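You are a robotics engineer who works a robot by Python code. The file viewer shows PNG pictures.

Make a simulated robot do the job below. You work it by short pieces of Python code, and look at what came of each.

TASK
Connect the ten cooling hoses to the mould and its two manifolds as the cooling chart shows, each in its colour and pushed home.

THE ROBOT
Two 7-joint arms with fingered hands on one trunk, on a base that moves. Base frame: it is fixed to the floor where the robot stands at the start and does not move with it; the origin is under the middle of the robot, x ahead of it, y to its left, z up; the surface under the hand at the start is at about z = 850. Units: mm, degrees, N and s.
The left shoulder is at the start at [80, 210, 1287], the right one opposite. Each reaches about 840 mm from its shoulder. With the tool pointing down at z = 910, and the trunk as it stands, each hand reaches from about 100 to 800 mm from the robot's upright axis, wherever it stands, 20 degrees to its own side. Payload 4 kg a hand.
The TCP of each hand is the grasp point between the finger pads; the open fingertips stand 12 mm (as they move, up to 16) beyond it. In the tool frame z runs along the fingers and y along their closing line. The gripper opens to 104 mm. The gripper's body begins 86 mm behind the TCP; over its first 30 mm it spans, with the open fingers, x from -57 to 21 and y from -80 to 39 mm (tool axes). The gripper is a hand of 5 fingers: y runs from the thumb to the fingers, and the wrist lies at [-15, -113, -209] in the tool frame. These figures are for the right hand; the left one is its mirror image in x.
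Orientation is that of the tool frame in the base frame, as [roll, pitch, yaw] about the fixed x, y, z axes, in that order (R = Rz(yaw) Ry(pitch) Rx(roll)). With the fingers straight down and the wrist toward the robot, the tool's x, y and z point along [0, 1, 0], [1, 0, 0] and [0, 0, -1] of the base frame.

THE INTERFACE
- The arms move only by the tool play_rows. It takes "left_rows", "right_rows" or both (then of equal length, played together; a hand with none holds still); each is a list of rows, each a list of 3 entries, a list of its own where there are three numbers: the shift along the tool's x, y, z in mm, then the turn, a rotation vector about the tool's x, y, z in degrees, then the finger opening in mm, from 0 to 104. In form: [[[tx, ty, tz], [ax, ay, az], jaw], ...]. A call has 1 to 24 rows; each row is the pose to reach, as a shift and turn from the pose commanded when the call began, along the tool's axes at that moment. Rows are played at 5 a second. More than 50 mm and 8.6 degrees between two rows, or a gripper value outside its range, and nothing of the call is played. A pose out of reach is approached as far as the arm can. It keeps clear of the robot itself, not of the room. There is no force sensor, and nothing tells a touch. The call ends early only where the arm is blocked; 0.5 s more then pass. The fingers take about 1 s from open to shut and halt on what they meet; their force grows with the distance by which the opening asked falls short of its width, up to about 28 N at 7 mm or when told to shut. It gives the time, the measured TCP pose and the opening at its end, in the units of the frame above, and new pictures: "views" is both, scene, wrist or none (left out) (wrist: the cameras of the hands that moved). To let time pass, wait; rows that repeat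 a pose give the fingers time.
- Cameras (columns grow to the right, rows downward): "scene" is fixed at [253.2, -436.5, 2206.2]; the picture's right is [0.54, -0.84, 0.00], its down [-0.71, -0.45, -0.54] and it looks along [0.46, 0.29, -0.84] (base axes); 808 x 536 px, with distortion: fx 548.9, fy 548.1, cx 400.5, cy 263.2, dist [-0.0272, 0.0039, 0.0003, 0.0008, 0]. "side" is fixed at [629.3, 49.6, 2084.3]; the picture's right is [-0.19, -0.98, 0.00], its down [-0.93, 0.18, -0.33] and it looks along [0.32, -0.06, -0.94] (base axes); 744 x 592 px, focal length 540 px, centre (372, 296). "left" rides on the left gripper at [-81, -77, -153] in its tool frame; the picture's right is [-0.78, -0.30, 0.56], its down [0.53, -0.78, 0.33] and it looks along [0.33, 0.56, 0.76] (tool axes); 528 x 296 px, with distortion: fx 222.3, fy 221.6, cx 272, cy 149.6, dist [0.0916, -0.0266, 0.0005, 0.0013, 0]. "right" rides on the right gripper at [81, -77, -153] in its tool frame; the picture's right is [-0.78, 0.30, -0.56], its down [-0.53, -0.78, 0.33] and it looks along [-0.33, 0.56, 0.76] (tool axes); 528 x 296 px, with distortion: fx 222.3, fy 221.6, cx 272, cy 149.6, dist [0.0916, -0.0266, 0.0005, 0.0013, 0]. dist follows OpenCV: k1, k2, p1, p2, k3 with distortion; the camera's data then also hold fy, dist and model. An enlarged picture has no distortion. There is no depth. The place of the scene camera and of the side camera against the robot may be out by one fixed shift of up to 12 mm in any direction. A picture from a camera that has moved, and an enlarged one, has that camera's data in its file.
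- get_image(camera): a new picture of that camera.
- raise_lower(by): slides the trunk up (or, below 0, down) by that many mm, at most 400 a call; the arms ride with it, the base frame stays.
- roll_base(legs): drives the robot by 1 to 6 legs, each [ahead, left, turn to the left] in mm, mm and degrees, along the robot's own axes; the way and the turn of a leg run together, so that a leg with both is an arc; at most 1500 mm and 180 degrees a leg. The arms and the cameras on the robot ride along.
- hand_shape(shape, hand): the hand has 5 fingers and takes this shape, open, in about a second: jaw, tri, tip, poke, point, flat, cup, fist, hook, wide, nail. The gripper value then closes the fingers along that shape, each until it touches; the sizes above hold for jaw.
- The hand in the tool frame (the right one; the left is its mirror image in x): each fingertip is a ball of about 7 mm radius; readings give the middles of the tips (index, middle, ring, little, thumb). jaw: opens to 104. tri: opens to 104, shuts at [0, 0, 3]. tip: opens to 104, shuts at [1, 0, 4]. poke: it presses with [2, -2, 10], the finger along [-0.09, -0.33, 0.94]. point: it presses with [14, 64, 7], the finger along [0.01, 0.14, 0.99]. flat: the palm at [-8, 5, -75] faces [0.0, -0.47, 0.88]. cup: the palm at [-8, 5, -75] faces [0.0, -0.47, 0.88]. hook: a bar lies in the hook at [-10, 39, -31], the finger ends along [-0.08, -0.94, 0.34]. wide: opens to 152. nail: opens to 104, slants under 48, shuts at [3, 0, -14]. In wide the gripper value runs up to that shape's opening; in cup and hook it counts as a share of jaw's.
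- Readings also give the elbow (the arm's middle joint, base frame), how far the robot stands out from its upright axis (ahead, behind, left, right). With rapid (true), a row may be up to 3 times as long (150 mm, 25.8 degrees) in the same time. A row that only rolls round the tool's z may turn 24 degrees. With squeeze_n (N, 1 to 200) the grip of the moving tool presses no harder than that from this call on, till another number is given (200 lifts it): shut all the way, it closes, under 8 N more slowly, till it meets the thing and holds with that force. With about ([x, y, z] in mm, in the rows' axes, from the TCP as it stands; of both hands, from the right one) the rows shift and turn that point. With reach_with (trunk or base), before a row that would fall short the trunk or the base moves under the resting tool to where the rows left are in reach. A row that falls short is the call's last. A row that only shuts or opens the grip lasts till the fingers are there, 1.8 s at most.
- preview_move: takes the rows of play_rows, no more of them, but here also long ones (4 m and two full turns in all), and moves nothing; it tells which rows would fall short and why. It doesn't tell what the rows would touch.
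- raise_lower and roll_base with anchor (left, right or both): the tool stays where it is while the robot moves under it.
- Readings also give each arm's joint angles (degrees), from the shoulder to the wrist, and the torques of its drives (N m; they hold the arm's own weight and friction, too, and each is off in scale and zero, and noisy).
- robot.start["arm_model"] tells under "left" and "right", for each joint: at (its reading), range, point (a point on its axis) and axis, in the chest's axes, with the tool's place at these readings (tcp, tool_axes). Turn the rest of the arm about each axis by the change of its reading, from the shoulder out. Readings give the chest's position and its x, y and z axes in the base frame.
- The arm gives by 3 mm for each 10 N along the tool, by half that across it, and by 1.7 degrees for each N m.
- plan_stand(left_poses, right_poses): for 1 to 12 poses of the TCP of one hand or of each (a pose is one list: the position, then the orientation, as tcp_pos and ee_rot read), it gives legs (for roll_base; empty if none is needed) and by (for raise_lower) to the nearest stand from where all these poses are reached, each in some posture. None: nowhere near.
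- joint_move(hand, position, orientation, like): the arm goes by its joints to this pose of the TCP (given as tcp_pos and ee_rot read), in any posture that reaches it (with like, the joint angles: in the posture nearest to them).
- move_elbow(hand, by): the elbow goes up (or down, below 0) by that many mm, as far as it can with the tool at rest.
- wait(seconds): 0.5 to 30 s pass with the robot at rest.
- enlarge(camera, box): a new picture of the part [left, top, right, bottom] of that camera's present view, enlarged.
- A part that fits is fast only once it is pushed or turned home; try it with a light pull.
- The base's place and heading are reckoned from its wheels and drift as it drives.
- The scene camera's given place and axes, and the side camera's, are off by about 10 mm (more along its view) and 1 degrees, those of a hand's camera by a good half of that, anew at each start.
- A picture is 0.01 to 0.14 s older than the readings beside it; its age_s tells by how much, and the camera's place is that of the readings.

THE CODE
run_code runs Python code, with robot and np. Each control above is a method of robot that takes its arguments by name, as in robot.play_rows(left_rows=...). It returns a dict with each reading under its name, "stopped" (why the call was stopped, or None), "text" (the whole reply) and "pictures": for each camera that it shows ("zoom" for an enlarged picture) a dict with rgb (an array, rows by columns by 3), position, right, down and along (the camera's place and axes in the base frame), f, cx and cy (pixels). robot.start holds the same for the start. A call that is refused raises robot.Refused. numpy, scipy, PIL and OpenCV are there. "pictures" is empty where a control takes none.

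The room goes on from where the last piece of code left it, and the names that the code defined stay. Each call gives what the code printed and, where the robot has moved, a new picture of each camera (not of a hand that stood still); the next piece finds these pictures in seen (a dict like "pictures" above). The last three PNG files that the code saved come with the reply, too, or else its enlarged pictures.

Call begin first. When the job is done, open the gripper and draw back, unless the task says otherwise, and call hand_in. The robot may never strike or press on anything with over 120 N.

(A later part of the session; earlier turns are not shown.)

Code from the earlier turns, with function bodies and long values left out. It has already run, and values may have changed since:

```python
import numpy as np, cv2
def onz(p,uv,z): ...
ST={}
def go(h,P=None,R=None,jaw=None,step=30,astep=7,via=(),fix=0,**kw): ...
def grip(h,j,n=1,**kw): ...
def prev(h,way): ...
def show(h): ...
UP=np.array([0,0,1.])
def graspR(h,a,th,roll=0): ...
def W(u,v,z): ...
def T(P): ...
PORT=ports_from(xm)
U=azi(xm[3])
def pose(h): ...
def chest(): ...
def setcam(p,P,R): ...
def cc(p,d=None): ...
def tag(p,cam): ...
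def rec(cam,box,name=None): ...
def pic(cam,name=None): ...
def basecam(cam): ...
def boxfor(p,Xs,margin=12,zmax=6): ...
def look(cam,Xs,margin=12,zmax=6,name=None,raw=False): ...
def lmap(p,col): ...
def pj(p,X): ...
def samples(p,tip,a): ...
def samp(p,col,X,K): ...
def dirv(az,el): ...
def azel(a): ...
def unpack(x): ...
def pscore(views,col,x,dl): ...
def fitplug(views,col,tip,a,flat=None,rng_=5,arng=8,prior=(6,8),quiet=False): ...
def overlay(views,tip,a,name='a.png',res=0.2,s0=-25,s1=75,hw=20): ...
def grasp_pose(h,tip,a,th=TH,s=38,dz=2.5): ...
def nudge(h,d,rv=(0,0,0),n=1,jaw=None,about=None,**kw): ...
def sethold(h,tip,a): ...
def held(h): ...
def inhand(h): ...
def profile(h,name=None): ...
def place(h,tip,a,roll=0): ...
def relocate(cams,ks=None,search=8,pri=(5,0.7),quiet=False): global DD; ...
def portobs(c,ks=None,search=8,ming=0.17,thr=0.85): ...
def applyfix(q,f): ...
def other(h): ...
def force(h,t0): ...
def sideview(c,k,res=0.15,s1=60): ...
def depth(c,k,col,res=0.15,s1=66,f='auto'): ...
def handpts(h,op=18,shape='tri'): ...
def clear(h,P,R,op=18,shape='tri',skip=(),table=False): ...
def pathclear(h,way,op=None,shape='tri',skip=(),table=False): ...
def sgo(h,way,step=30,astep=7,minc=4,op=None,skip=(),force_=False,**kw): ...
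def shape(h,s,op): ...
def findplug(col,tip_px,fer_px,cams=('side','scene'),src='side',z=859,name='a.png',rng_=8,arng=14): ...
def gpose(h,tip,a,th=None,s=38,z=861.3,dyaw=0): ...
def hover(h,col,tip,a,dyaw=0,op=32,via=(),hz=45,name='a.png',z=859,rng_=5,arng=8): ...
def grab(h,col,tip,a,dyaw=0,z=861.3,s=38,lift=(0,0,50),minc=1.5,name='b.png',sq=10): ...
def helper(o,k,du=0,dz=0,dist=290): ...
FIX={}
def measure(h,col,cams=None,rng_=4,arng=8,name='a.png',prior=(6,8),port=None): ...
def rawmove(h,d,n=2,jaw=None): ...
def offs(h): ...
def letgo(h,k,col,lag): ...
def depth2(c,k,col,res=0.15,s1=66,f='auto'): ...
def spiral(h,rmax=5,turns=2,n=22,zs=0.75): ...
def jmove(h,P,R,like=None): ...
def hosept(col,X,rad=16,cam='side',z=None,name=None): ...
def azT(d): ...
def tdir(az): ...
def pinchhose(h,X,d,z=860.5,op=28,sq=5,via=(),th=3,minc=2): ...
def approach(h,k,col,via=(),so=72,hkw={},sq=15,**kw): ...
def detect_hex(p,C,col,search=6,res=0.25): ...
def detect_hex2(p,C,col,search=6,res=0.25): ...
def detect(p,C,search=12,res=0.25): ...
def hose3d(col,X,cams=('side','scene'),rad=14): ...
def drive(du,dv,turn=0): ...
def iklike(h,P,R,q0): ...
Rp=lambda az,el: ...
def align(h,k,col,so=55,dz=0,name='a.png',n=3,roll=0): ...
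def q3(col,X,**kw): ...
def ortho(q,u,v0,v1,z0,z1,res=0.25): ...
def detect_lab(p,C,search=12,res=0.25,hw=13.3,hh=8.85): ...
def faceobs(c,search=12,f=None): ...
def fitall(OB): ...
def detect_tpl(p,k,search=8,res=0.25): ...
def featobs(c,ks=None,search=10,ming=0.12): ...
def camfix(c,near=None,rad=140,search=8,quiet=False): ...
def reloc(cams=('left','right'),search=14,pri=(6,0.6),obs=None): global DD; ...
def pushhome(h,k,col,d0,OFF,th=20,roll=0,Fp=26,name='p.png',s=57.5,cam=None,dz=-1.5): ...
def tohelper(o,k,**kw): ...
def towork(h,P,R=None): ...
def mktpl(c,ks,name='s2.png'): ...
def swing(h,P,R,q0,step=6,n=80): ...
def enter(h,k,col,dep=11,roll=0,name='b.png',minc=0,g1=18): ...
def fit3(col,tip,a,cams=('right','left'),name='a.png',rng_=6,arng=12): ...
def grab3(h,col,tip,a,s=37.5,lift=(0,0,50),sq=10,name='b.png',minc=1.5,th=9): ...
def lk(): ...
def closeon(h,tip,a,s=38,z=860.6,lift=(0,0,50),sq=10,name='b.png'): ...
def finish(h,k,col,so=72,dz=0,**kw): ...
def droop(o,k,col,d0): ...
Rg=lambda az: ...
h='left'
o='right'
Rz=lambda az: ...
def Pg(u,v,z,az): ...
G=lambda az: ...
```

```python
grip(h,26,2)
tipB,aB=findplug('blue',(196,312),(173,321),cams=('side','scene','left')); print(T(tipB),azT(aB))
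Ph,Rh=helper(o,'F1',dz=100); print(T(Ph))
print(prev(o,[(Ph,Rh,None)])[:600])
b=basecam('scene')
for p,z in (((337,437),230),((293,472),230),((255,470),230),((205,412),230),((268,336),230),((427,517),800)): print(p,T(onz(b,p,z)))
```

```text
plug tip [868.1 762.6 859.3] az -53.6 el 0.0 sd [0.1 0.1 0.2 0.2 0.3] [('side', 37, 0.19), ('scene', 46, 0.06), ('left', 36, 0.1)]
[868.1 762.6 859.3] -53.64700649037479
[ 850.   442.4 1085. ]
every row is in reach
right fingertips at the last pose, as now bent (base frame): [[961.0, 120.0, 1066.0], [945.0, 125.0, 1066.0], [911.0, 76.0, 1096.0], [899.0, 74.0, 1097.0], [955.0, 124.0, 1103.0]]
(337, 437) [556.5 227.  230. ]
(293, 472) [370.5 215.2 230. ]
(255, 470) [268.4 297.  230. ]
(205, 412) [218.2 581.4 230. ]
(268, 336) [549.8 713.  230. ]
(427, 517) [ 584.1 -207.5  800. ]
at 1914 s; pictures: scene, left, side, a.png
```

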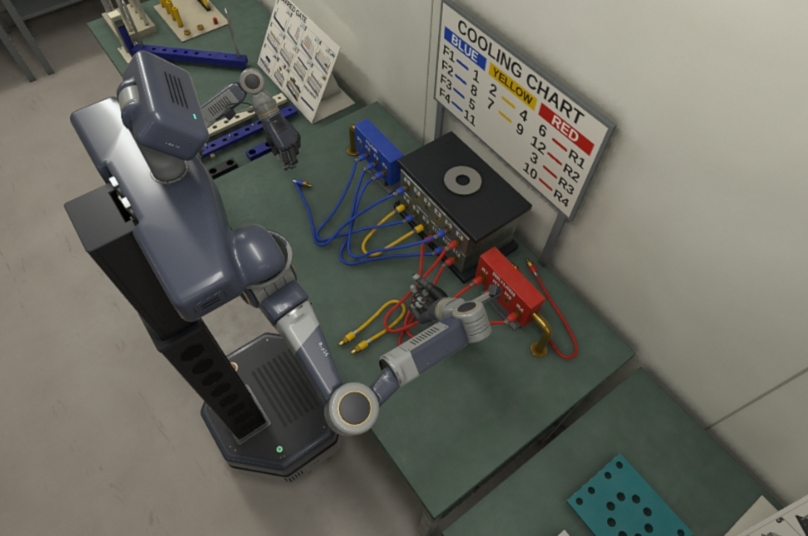

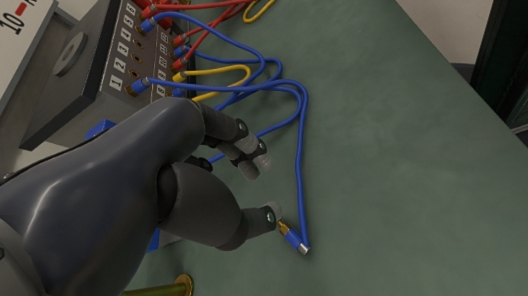

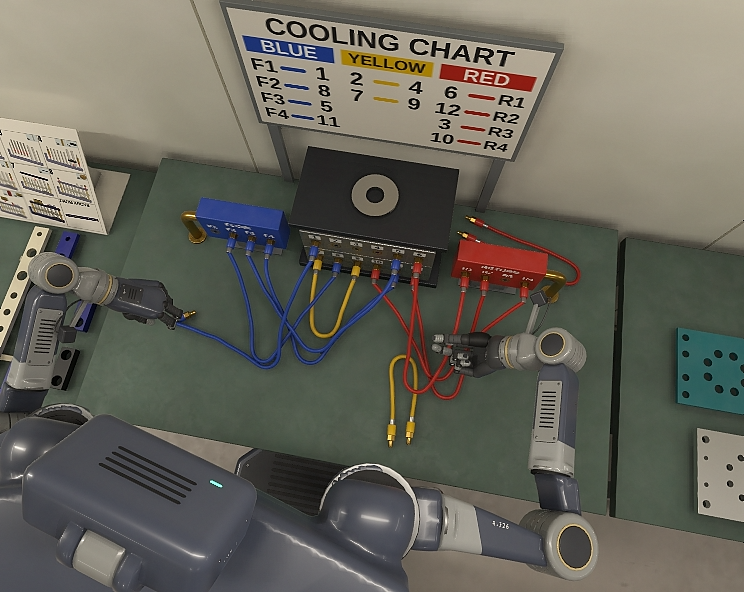

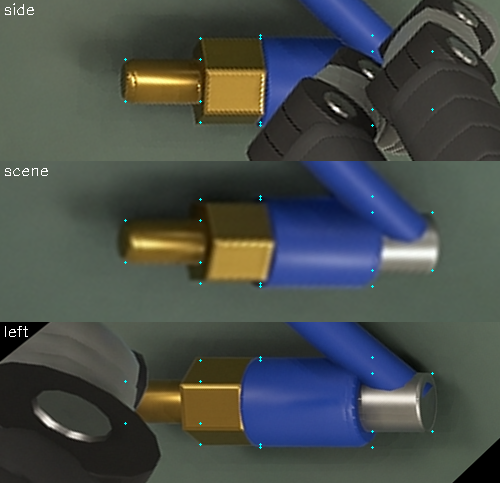

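```python
k='F1'
sgo(o,[(Ph,Rh)]); show(o)
P,R=gpose(h,tipB,aB,z=863,s=12)
sgo(h,[(W(820,780,990),Rz(-110)),(P+UP*50,R,22)],minc=2); show(h)
fer=tipB-aB*61.5
way=[]
for az in (-40,-25,-10,0):
    a_=tdir(az); way.append(gpose(h,fer+a_*61.5,a_,z=863,s=14)+(None,))
print(prev(h,[(P,R,None)]+way+[(PORT[k]-U*25+UP*4,Rz(0),None)])[:500], clear(h,*way[-1][:2]))
rec('left',[170,90,400,260],'a.png')
```

```text
right [ 953.7  104.3 1084. ] [-95.1   0.  -19.4] w 21.6 q [ 61.9  70.1 -93.6 108.7 105.9 -59.6 127.8] elb [616.4, -215.3, 1193.4]
left [1081.8  407.8  914.8] [179.7   9.1 107.5] w 21.2 q [-48.2 -14.4  53.  117.3  -3.7 -73.1  39.5] elb [682.7, 534.3, 1008.2]
every row is in reach
left fingertips at the last pose, as now bent (base frame): [[1215.0, 353.0, 960.0], [1200.0, 358.0, 957.0], [1167.0, 343.0, 1014.0], [1156.0, 346.0, 1018.0], [1195.0, 321.0, 960.0]] (80.1, 'F2')
at 1921 s; pictures: scene, right, left, side, a.png
```

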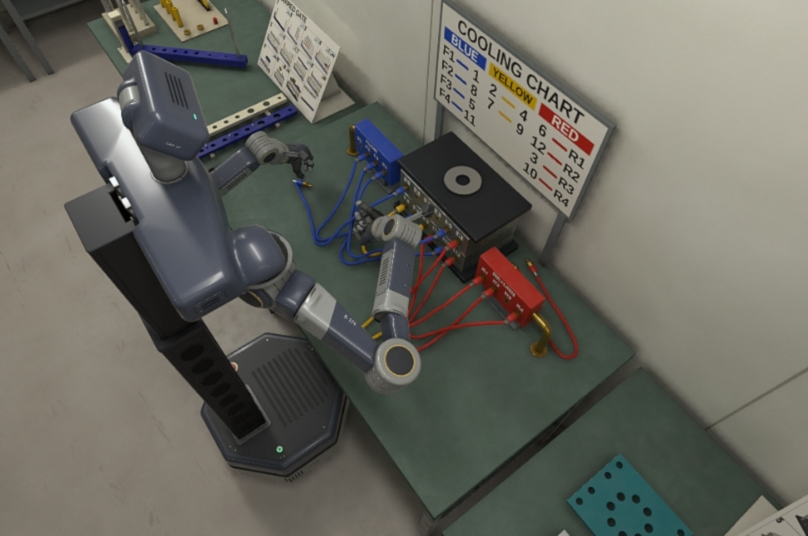

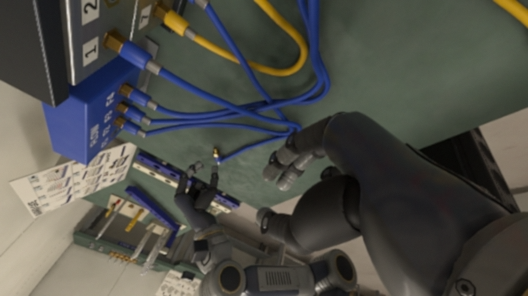

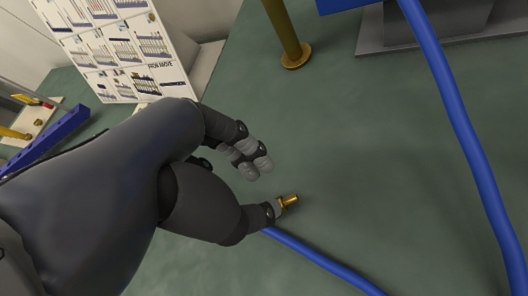

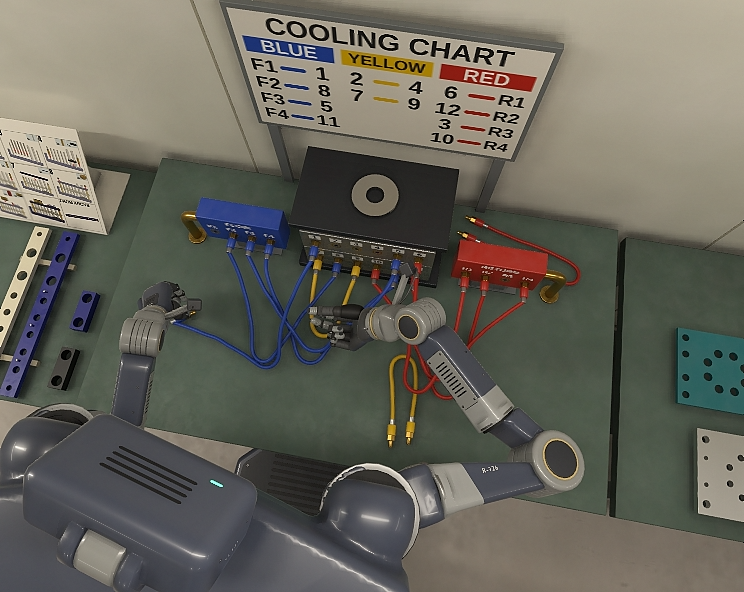

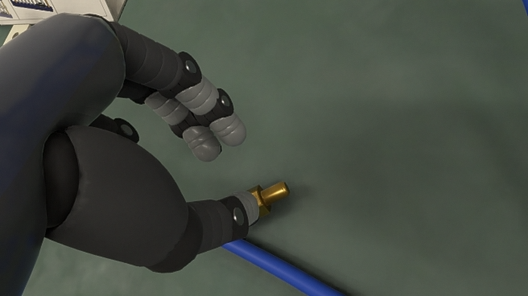

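```python
P,R=gpose(h,tipB,aB,z=863,s=9)
grip(h,26,2); go(h,P,R,step=8)
way=[]
for az in (-40,-25,-10,5):
    a_=tdir(az); way.append(gpose(h,fer+a_*61.5,a_,z=863,s=13))
sgo(h,way,step=6,astep=4,minc=1)
rec('left',[170,90,400,260],'b.png')
nudge(h,W(0,0,45),n=3); show(h)
rec('left',[170,90,400,260],'c.png')
```

```text
left [1115.3  440.4  907.2] [179.9   8.9 165.8] w 25.0 q [-41.2  14.7  49.9  98.9 -47.6 -93.5  79.4] elb [746.8, 398.7, 1002.3]
at 1928 s; pictures: scene, left, side, b.png, c.png
```

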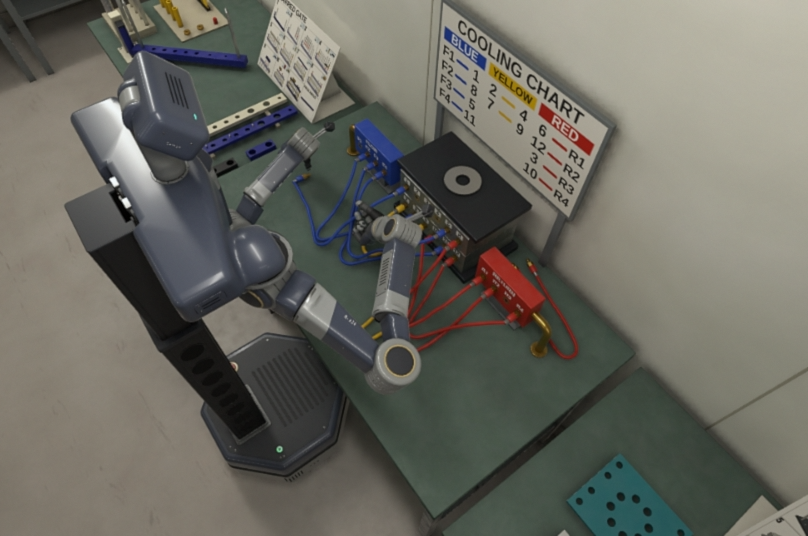

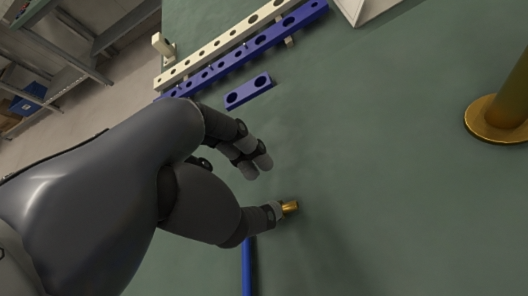

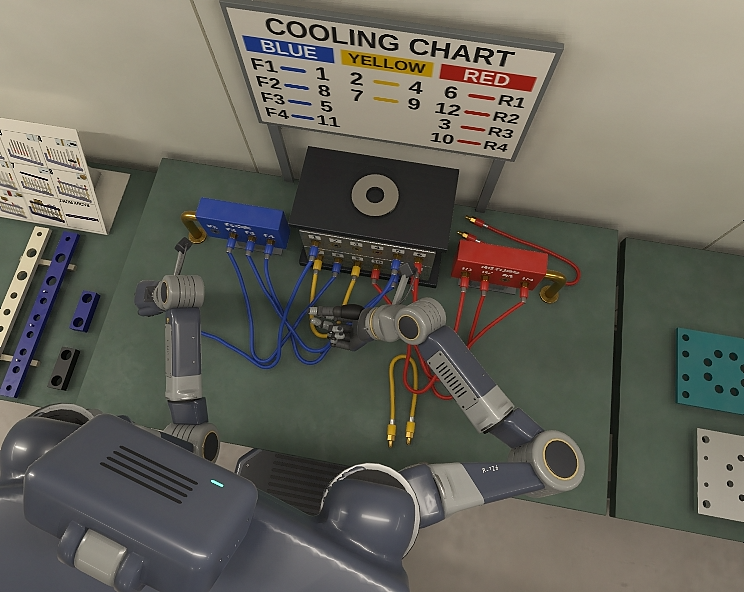

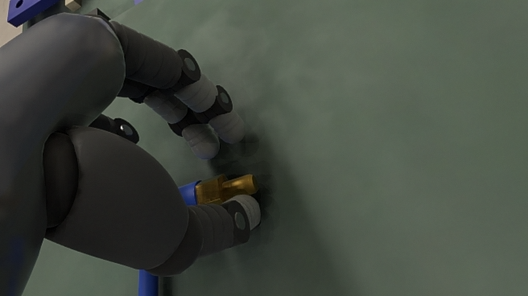

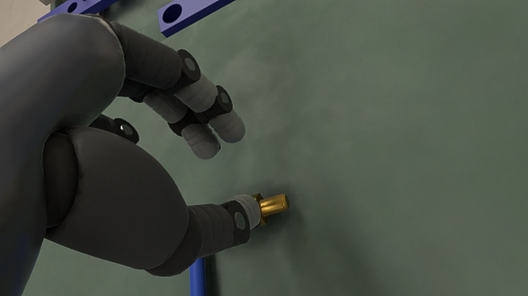

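```python
tipB,aB=findplug('blue',(309,175),(295,180),cams=('scene','right'),src='scene',name='c.png'); print(T(tipB),azT(aB))
tipB,aB=hover(h,'blue',tipB,aB,op=27); print(T(tipB),azT(aB))
rec('left',[170,90,400,260],'b.png')
```

```text
plug tip [891.2 806.4 858.8] az -4.4 el -0.4 sd [0.1 0.1 0.  0.6 0.5] [('scene', 55, 0.06), ('right', 50, 0.09)]
[891.2 806.4 858.8] -4.397844149096812
plug tip [890.8 805.4 859. ] az -4.9 el 0.0 sd [0.1 0.1 0.1 0.2 0.3] [('left', 52, 0.08)]
[890.8 805.4 859. ] -4.855372365883909
at 1929 s; pictures: scene, left, side, c.png, a.png, b.png
```

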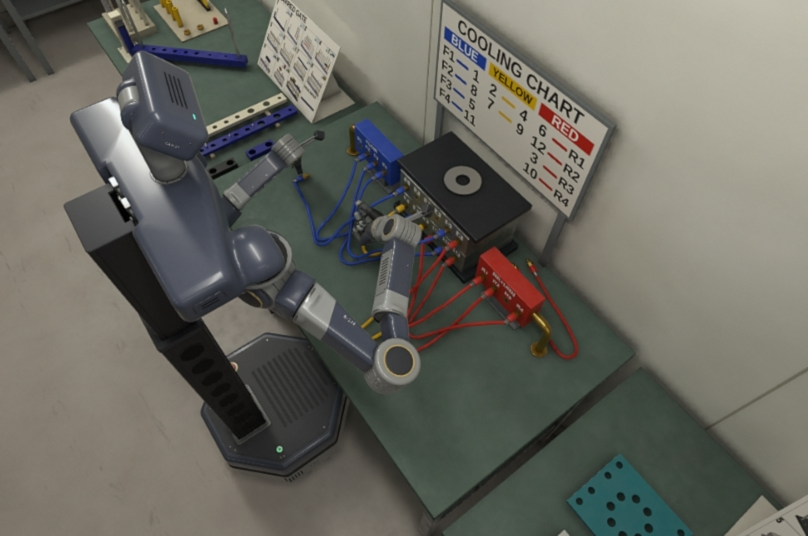

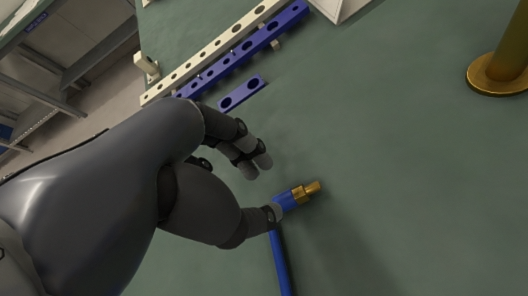

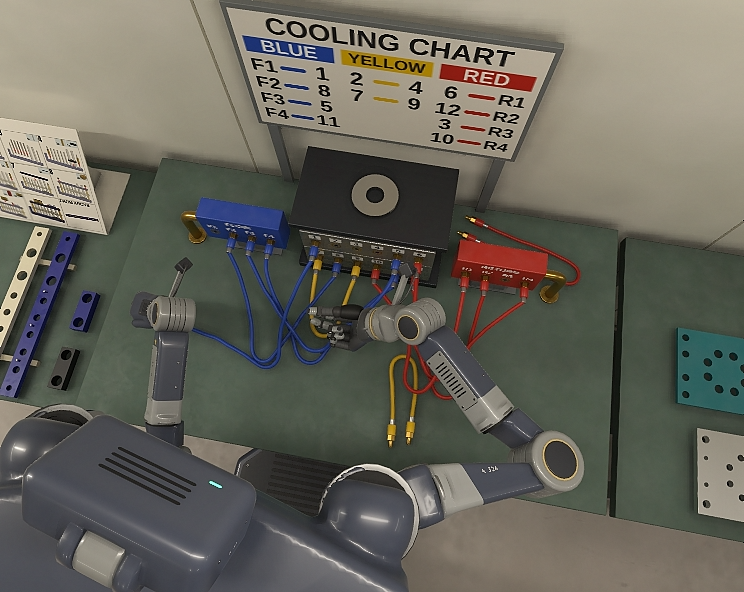

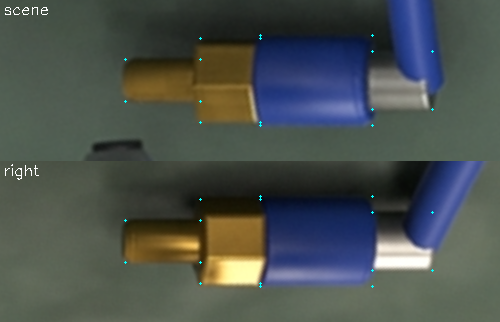

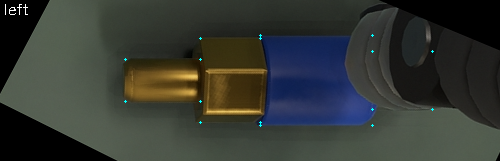

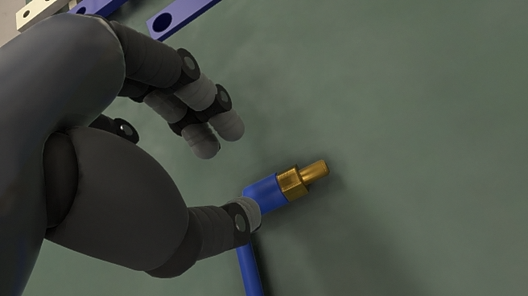

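```python
ok=grab(h,'blue',tipB,aB,z=860.6,s=37.5,sq=11,name='b.png'); print(ok)
if ok:
    sgo(h,[(W(880,770,955),Rz(-2)),(W(915,734,966),Rz(0))],step=18); show(h)
    FIX.clear(); grip(h,0,1,squeeze_n=14); measure(h,'blue',port='F1'); print(ST[h+'_fingertips'])
```

```text
at [852.9 809.3 862.1] err [-0.1 -0.7 -1.5]
  width 14.0 11.0 [[-9.6, 13.9, 5.0], [8.4, 14.9, 3.4], [1.4, -13.2, 3.1]]
True
left [1119.2  352.   968. ] [-179.7    9.2  160.9] w 10.9 q [ -44.6   26.7   42.7   98.   -56.7 -101.7   76.4] elb [772.1, 346.2, 1022.8]
  fix left [ 0.2 -0.3 -0.2] [-0.0, 0.03, -0.02] pF1 lF1 lF2 res 0.07
  fix right [ 0.3 -0.2 -0.1] [-0.04, -0.0, 0.01] lF1 lF2 lF3 lF4 res 0.02
plug tip [954.1 734.6 961.2] az 1.0 el 0.1 sd [0.1 0.2 0.3 0.5 0.7] [('left', 40, 0.08), ('right', 35, 0.14)]
   sleeve mid in tool [1.  0.6 6.3] tilt 9.2 yaw 1.1 w 10.5
   tip-port [-85.4   2.1   1.8]
[[-9.3, 13.8, 4.1], [8.9, 14.1, 3.8], [24.2, -4.5, -65.1], [37.3, -6.7, -71.4], [0.6, -13.9, 2.8]]
at 1937 s; pictures: scene, left, side, b.png, a.png
```

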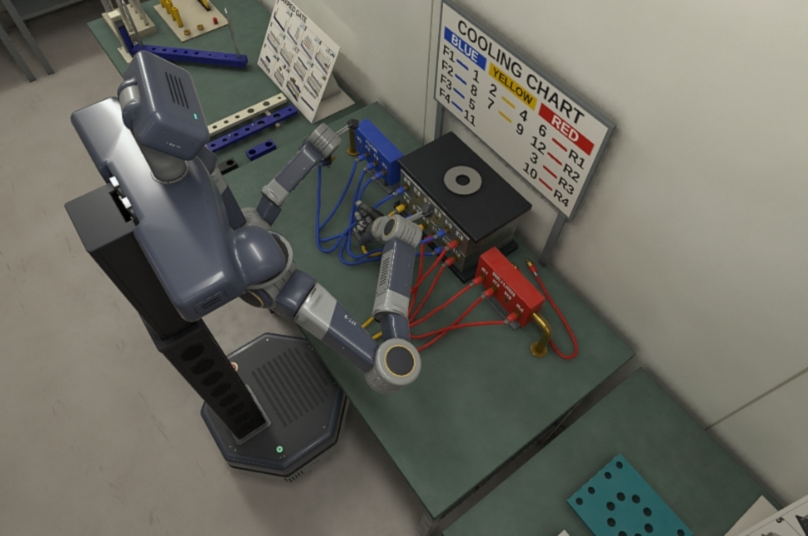

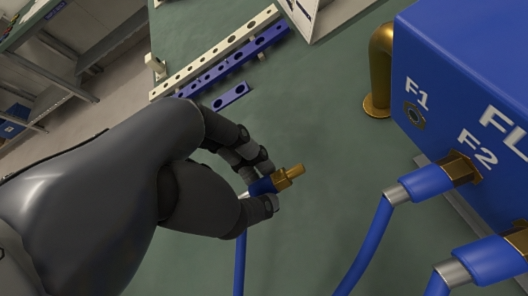

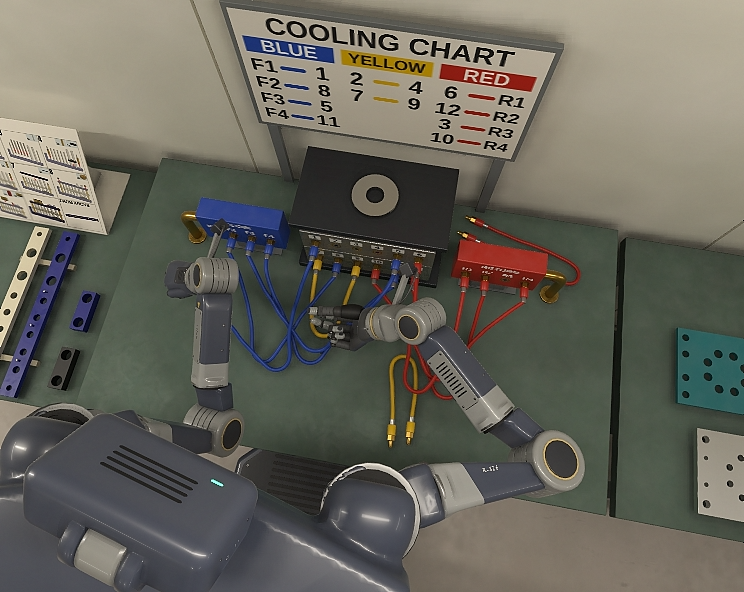

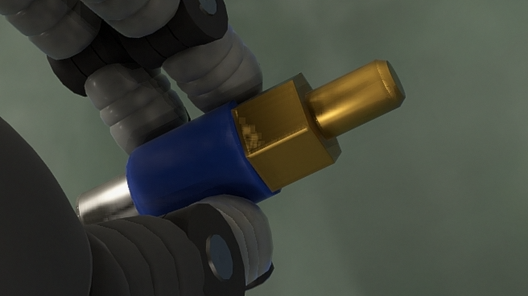

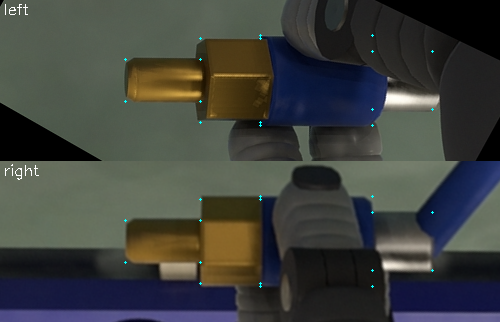

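```python
d=finish(h,'F1','blue',so=76); print('result',d); show(h)
```

```text
fix left [ 0.9  0.2 -0.1] [0.01, -0.0, -0.01] pF1 lF1 lF2 res 0.10
  fix right [ 1.1 -0.3  0. ] [-0.13, -0.01, 0.07] lF1 lF2 lF3 lF4 res 0.07
plug tip [963.4 731.3 959. ] az -1.4 el -0.3 sd [0.1 0.2 0.2 0.5 0.6] [('left', 42, 0.1), ('right', 35, 0.11)]
   sleeve mid in tool [-0.4  0.4  5.3] tilt 9.0 yaw -0.6 w 10.5
   tip-port [-76.1  -1.1  -0.4]
  clear (7.3, 'F2')
plug tip [1021.3  732.   959.8] az -0.2 el 0.1 sd [0.1 0.1 0.2 0.4 0.4] [('left', 45, 0.1), ('right', 26, 0.06)]
  at gap: err [-0.1 -0.5  0.4] read-pred [ 0.1 -0.9  0.5] nf 4
  gap 3.5 dz -0.8
  tap 0 depth 4.1 [ 2.  -0.1  0.6]
  enter [(10.5, 7.7, 5, -1, 1), (13.5, 11.4, 5, -2, 0), (15.5, 13.6, 7, -2, 1), (17.5, 14.4, 8, -3, 2), (19.5, 13.8, 12, -2, 1)] depth 10.3
  released depth 10.6
  droop 0.3
  pinch err [ 1.4 -1.7 -0.4] w 0.2 [[-1.4, 9.3, 5.2], [0.7, -10.3, 4.6]] [ 1.5 -0.8 -0.2]
     ('push', [17.9, 0.0, 0.0], [7.8, 1.9, 1.1], [29.0, -1.0, -0.0], 9.7)
     ('wig', 7.7, [26.0, -1.0, -1.0])
     ('push', [17.9, 0.0, 0.0], [7.7, 0.9, 0.9], [26.0, -1.0, -1.0], 10.3)
     ('wig', 9.2, [26.0, -0.0, 0.0])
     ('push', [17.9, 0.0, 0.0], [9.2, 0.1, 1.2], [26.0, -0.0, 0.0], 10.9)
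     ('wig', 11.4, [20.0, 1.0, -1.0])
     ('push', [21.5, 0.0, 0.0], [11.7, -0.5, 2.6], [26.0, 2.0, 0.0], 15.0)
   [[-0.6, 9.5, 5.1], [6.6, -9.1, 3.5]]
  DEPTH F1 15.7 15.3
result 15.699999999999896
left [1154.6  337.7 1028.1] [-179.8   20.2  161.1] w 24.5 q [-41.9  33.   39.6 100.7 -59.1 -97.9  76.4] elb [789.0, 322.7, 1033.9]
at 1980 s; pictures: scene, left, side, a.png, b.png, p.png
```

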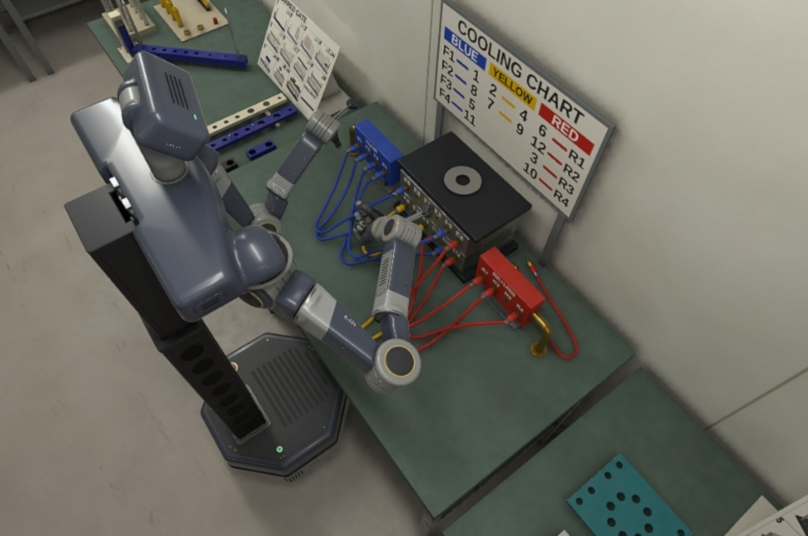

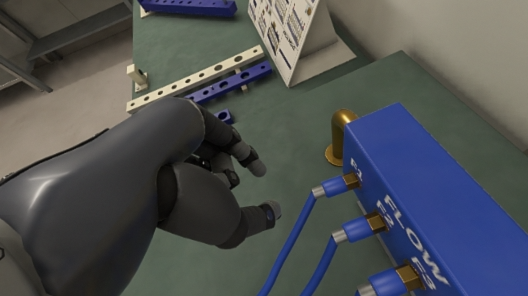

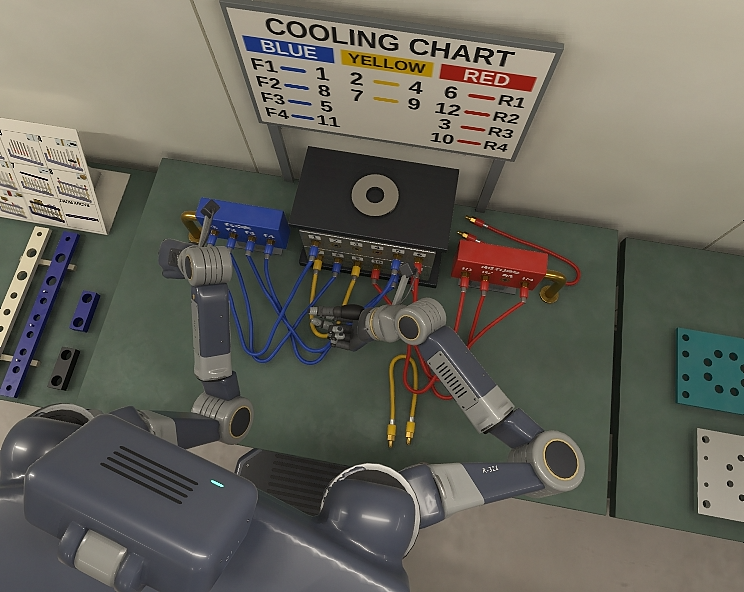

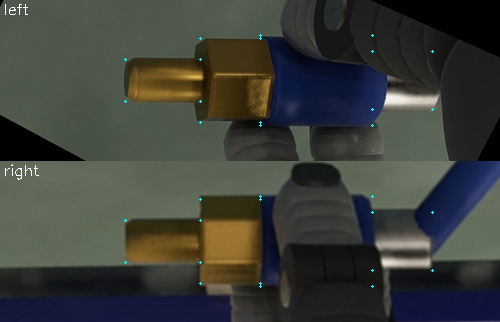

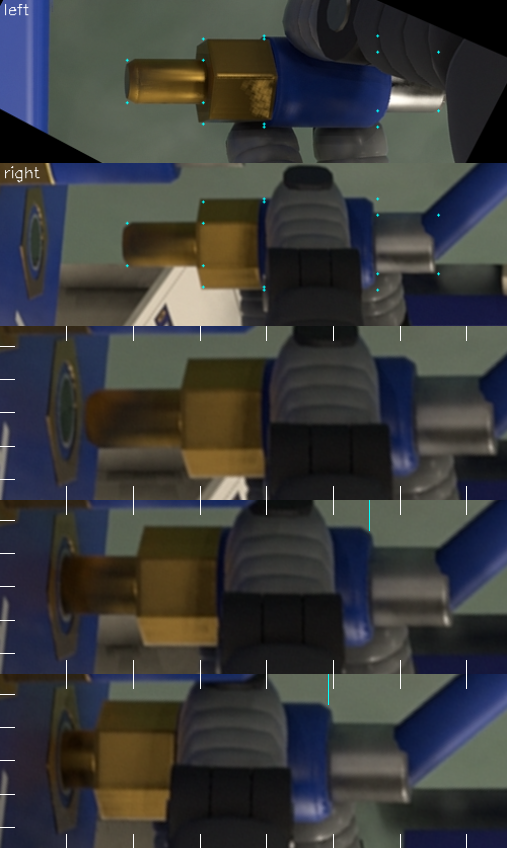

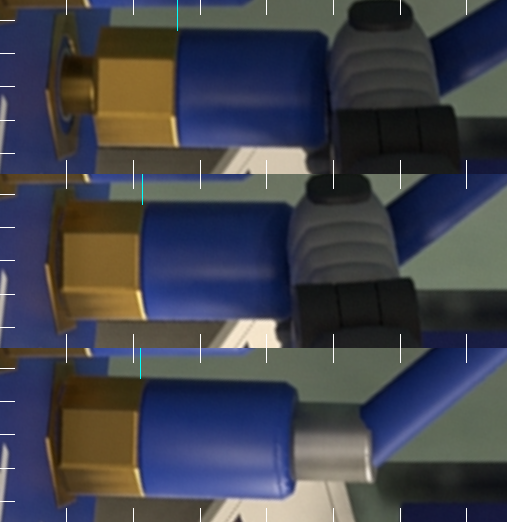

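```python
sgo(h,[(W(860,720,1080),Rz(-20))]); shape(h,'tri',26)
sgo(h,[(W(820,640,1080),Rz(-100))]); show(h)
sgo(o,[(W(840,215,1120),None)]); show(o)
drive(0,-135); reloc()
rec('side',[340,300,480,470],'a.png')
```

```text
left [ 995.9  298.6 1078.5] [179.8   9.   60.6] w 25.0 q [ -59.7   51.6   76.5  136.5  -25.7 -115.4  -49.9] elb [755.1, 228.3, 1104.0]
right [ 861.2 -104.9 1118.2] [-95.1   0.  -19.3] w 21.6 q [ 86.2  75.5 -84.5  91.2 123.2 -91.   96.6] elb [491.5, -208.8, 1220.3]
base [446.8 345.8   0. ] -18.9
DD [  4.  -21.5] -2.25 n 23 res med 0.21 max 0.48
at 1992 s; pictures: scene, right, left, side, a.png
```

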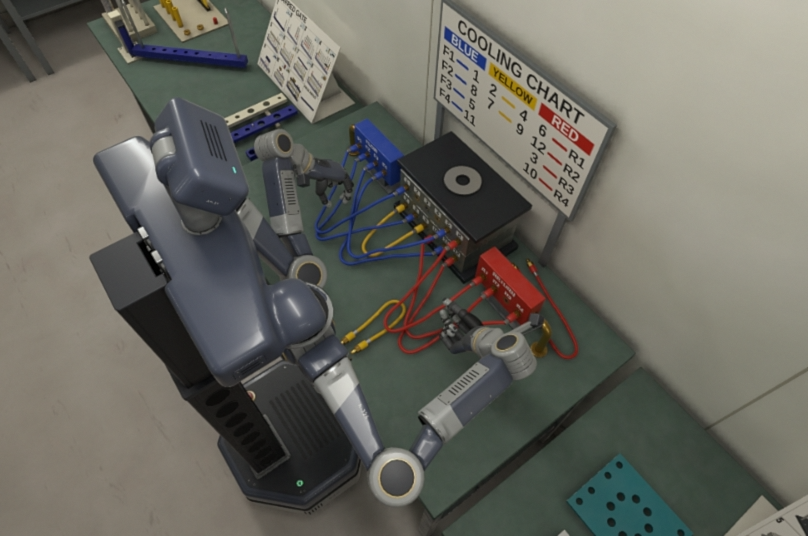

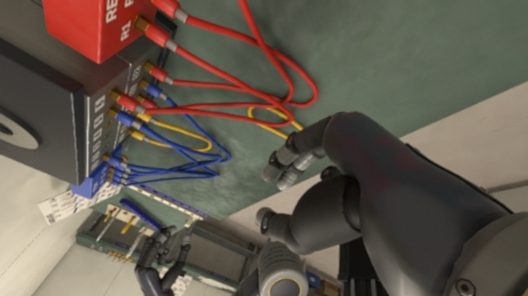

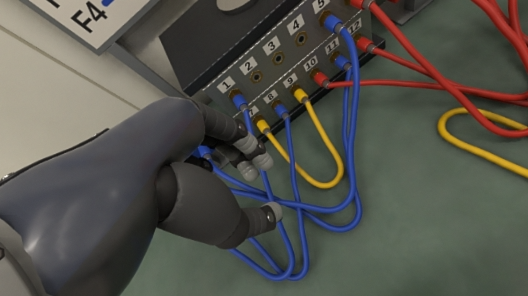

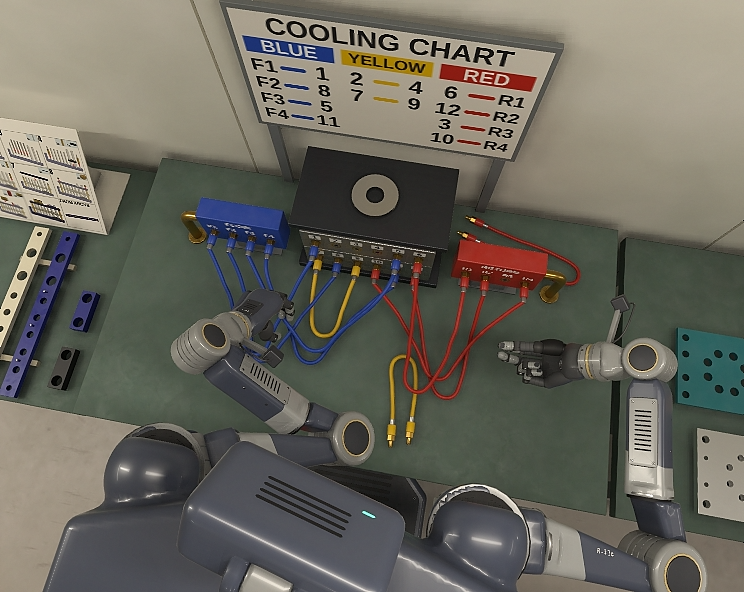

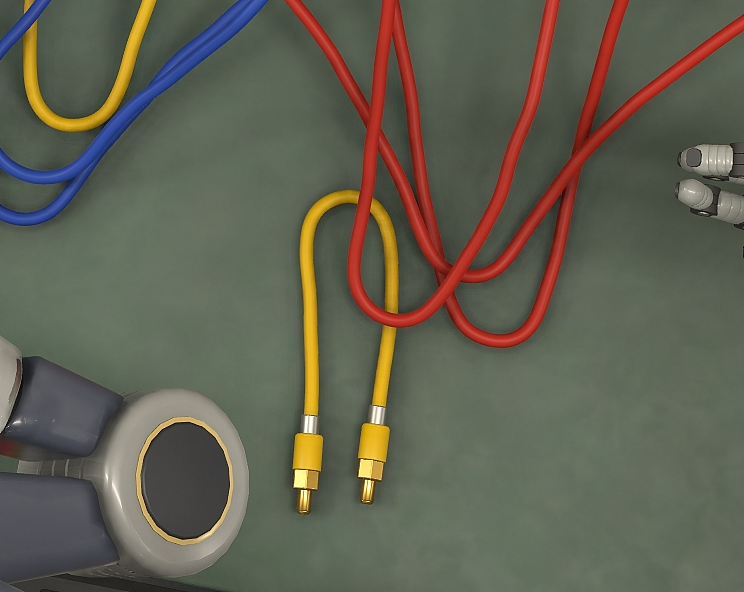

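```python
import itertools
def curve3(camA,ptsA,camB,ptsB):
    # for each pixel in A find closest point on polyline in B (epipolar)
    a=basecam(camA); b=basecam(camB); out=[]
    pl=np.vstack([np.linspace(ptsB[i],ptsB[i+1],20) for i in range(len(ptsB)-1)])
    for p in ptsA:
        best=None
        for z in np.arange(852,1000,1.0):
            X=onz(a,p,z); Y=np.array([onz(b,q,z) for q in pl[::2]]); e=np.linalg.norm(Y-X,axis=1).min()
            if best is None or e<best[0]: best=(e,T(X))
        out.append(best)
    return out
rec('scene',[330,270,460,370],'b.png')
tL,aL=findplug('yellow',(390,447),(392,420),name='a.png'); tR,aR=findplug('yellow',(409,445),(411,418),name='c.png')
for nm,t,a in(('L',tL,aL),('R',tR,aR)):
    P,R=gpose(h,t,a); print(nm,T(t),azT(a),prev(h,[(W(780,400,1000),Rz(-140),None),(P+UP*45,R,None),(P,R,None)])[:400])
```

```text
plug tip [644.8 252.5 859. ] az -174.1 el -0.0 sd [0.1 0.1 0.  0.3 0.3] [('side', 58, 0.23), ('scene', 34, 0.42)]
plug tip [657.6 214.8 859.7] az -178.2 el 1.4 sd [0.1 0.1 0.  0.3 0.8] [('side', 59, 0.3), ('scene', 56, 0.29)]
L [644.8 252.5 859. ] -174.12245831532078 every row is in reach
left fingertips at the last pose, as now bent (base frame): [[720.0, -20.0, 858.0], [736.0, -23.0, 856.0], [767.0, -2.0, 913.0], [779.0, -4.0, 917.0], [737.0, 19.0, 858.0]]
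R [657.6 214.8 859.7] -178.1635122900803 every row is in reach
left fingertips at the last pose, as now bent (base frame): [[718.0, -62.0, 858.0], [734.0, -66.0, 856.0], [766.0, -47.0, 913.0], [778.0, -50.0, 917.0], [738.0, -24.0, 858.0]]
at 1992 s; pictures: scene, side, b.png, a.png, c.png
```

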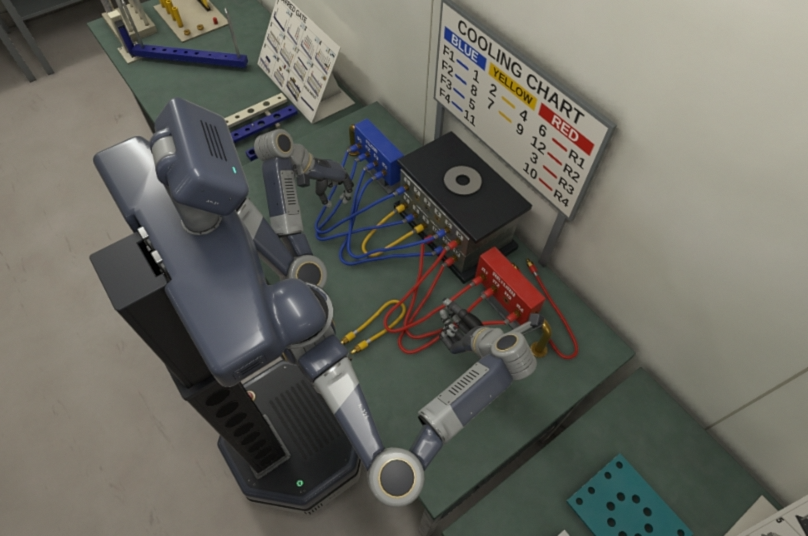

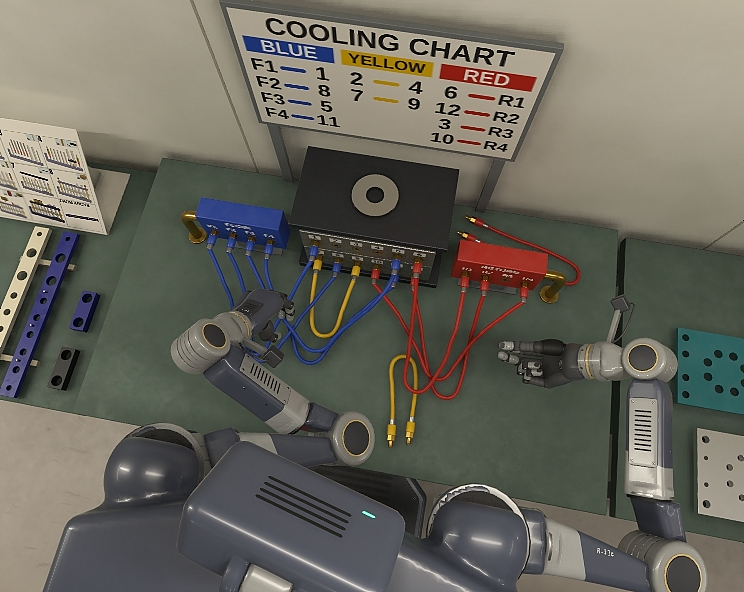

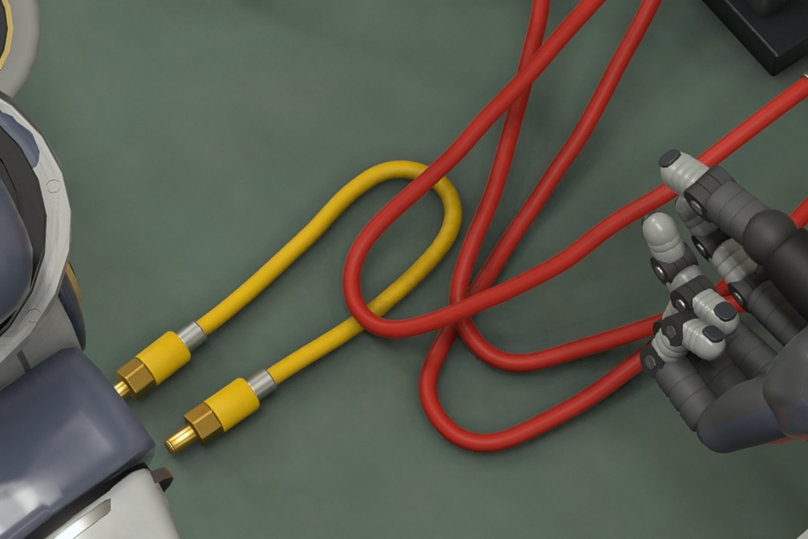

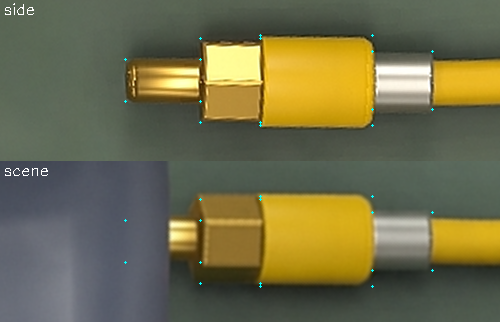

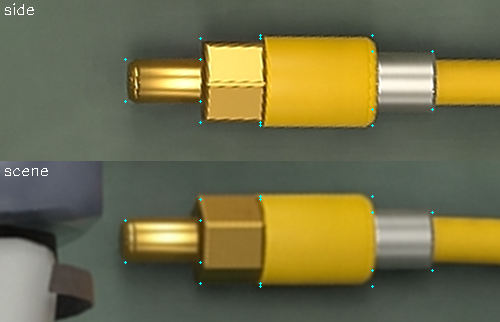

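```python
k=2
Ph,Rh=helper(o,2,dz=95); sgo(o,[(Ph,Rh)]); show(o)
sgo(h,[(W(780,400,1010),Rz(-140))]); show(h)
tR,aR=hover(h,'yellow',tR,aR,op=25,via=[(W(720,280,960),Rz(-170))]); print(T(tR),azT(aR)); show(h)
rec('left',[170,90,400,260],'b.png')
```

```text
right [ 849.5 -163.1 1080.2] [-94.8   0.1 -19. ] w 21.6 q [ 80.9  69.6 -90.1  98.1 116.3 -79.6 103.3] elb [482.1, -340.7, 1190.9]
left [ 873.3   90.2 1009.3] [-179.8    8.8   20.9] w 25.0 q [ -82.2   42.3   91.5  127.    -6.4 -114.1  -64.5] elb [624.5, 137.6, 1074.5]
plug tip [658.2 213.6 859. ] az -178.4 el 0.0 sd [0.1 0.1 0.1 0.4 0.3] [('left', 53, 0.19)]
[658.2 213.6 859. ] -178.36187049478383
left [726.7 -52.3 908.1] [179.7   8.9 -16.9] w 23.6 q [-106.5   55.9  103.8   99.7  -16.1  -91.   -86. ] elb [521.8, 140.1, 1128.5]
at 1997 s; pictures: scene, right, left, side, a.png, b.png
```

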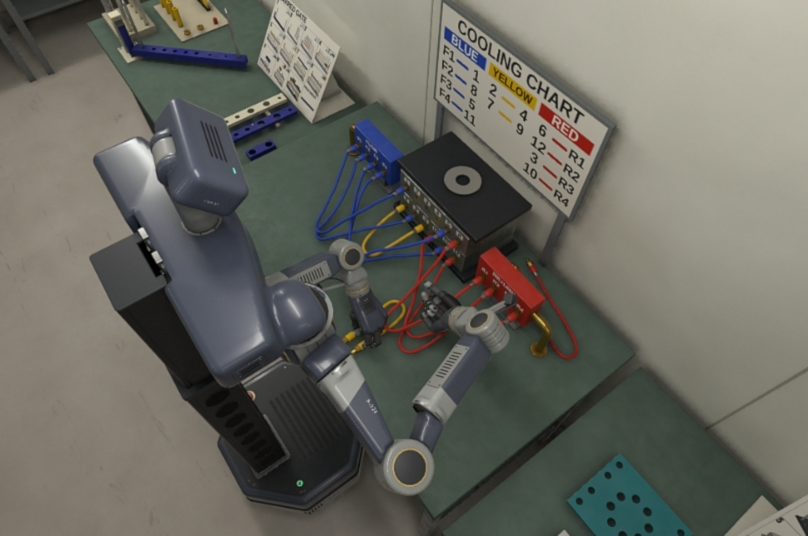

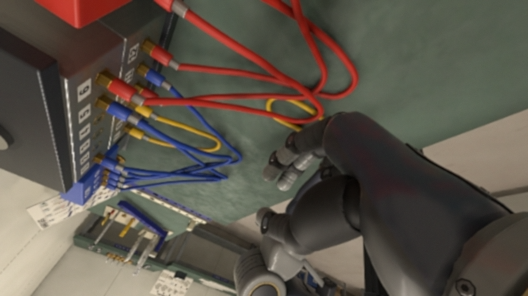

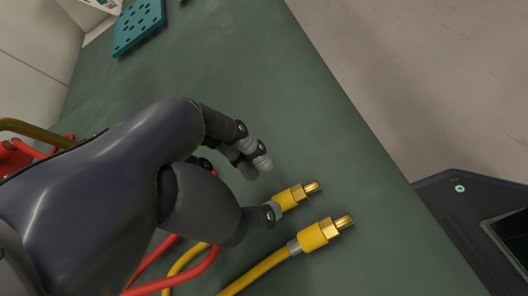

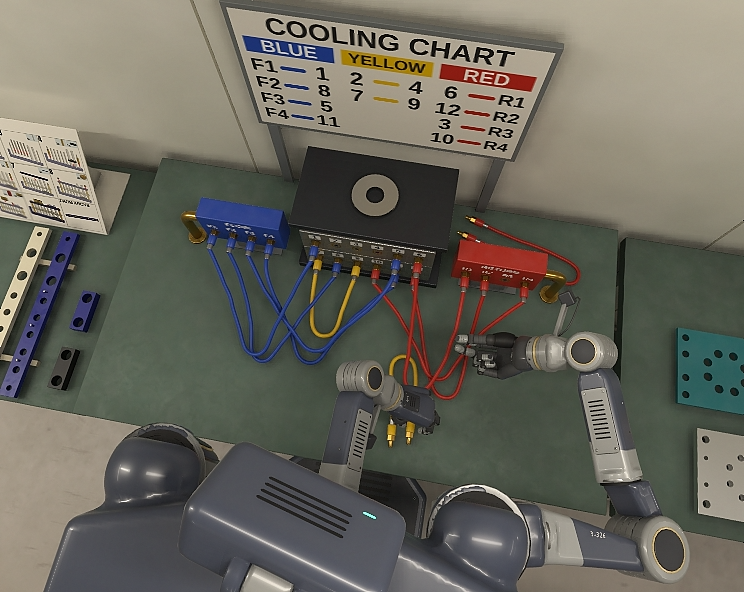

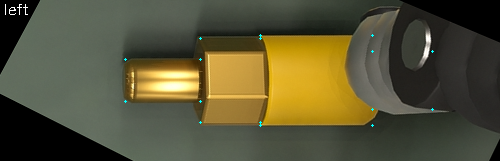

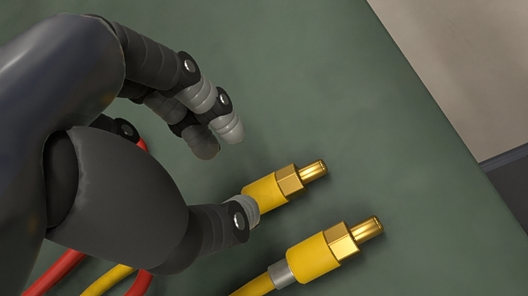

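```python
ok=grab(h,'yellow',tR,aR,z=860.2,s=37.5,sq=11,lift=(0,0,26),name='b.png'); print(ok); show(h)
```

```text
at [697.1 212.  861.8] err [-0.8  2.6 -1.6]
  width 11.1 10.1 [[-9.4, 13.4, 5.3], [8.5, 13.9, 2.8], [0.6, -14.0, 2.7]]
True
left [726.3 -51.5 886. ] [-179.9    8.9  -17.4] w 10.1 q [-105.1   58.2  108.5   96.8  -18.4  -87.   -91.2] elb [522.0, 128.0, 1144.5]
at 2001 s; pictures: scene, left, side, b.png
```

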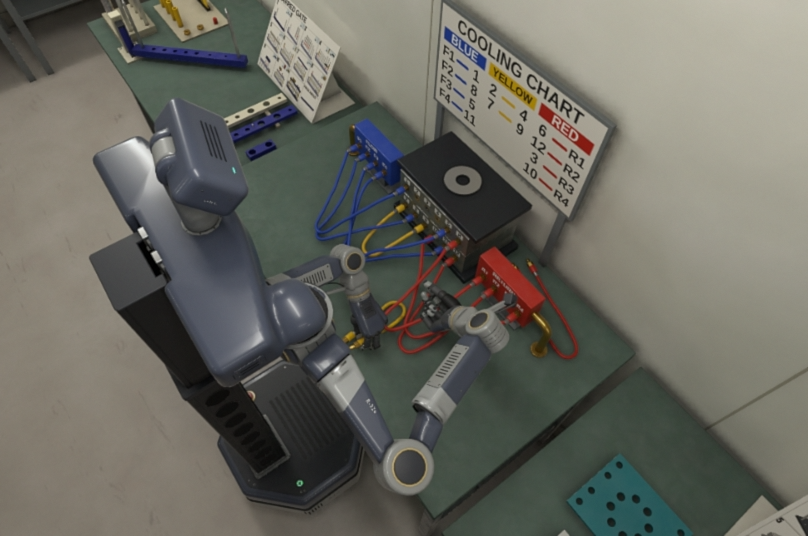

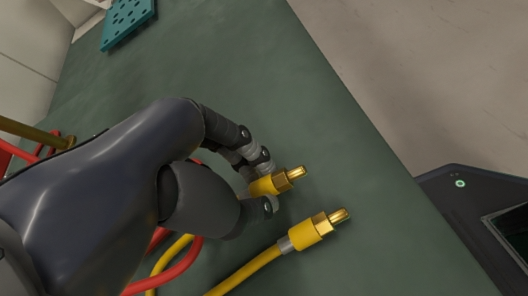

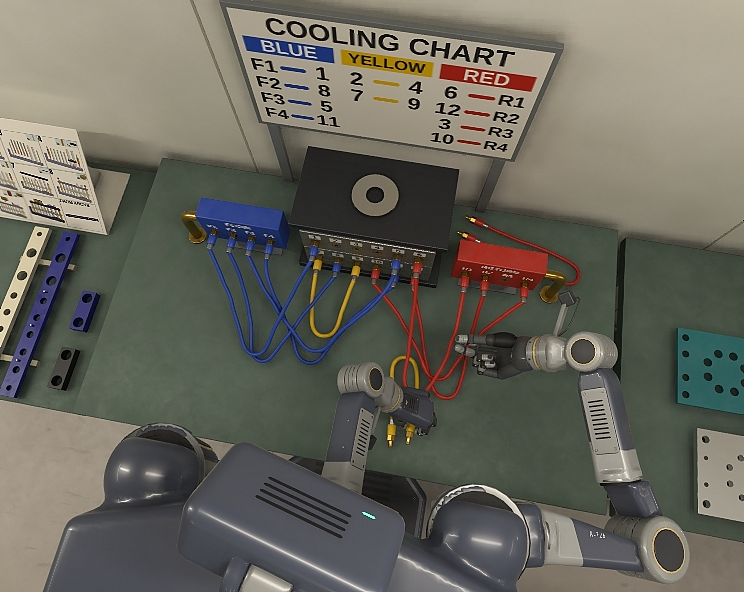

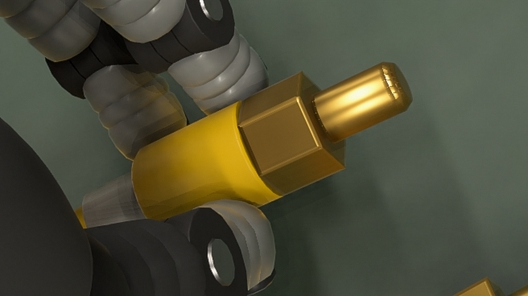

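```python
sgo(h,[(W(680,250,895),Rz(-180)),(W(675,320,895),Rz(-180)),(W(700,400,900),Rz(-160))],step=14,astep=5,minc=2); show(h)
rec('side',[300,300,480,470],'a.png')
```

```text
left [797.5 120.2 900.3] [-179.6    9.3    1.1] w 10.1 q [ -84.7   62.9  130.3  120.9  -18.3 -102.  -120.3] elb [604.6, 70.0, 1168.3]
at 2005 s; pictures: scene, left, side, a.png
```

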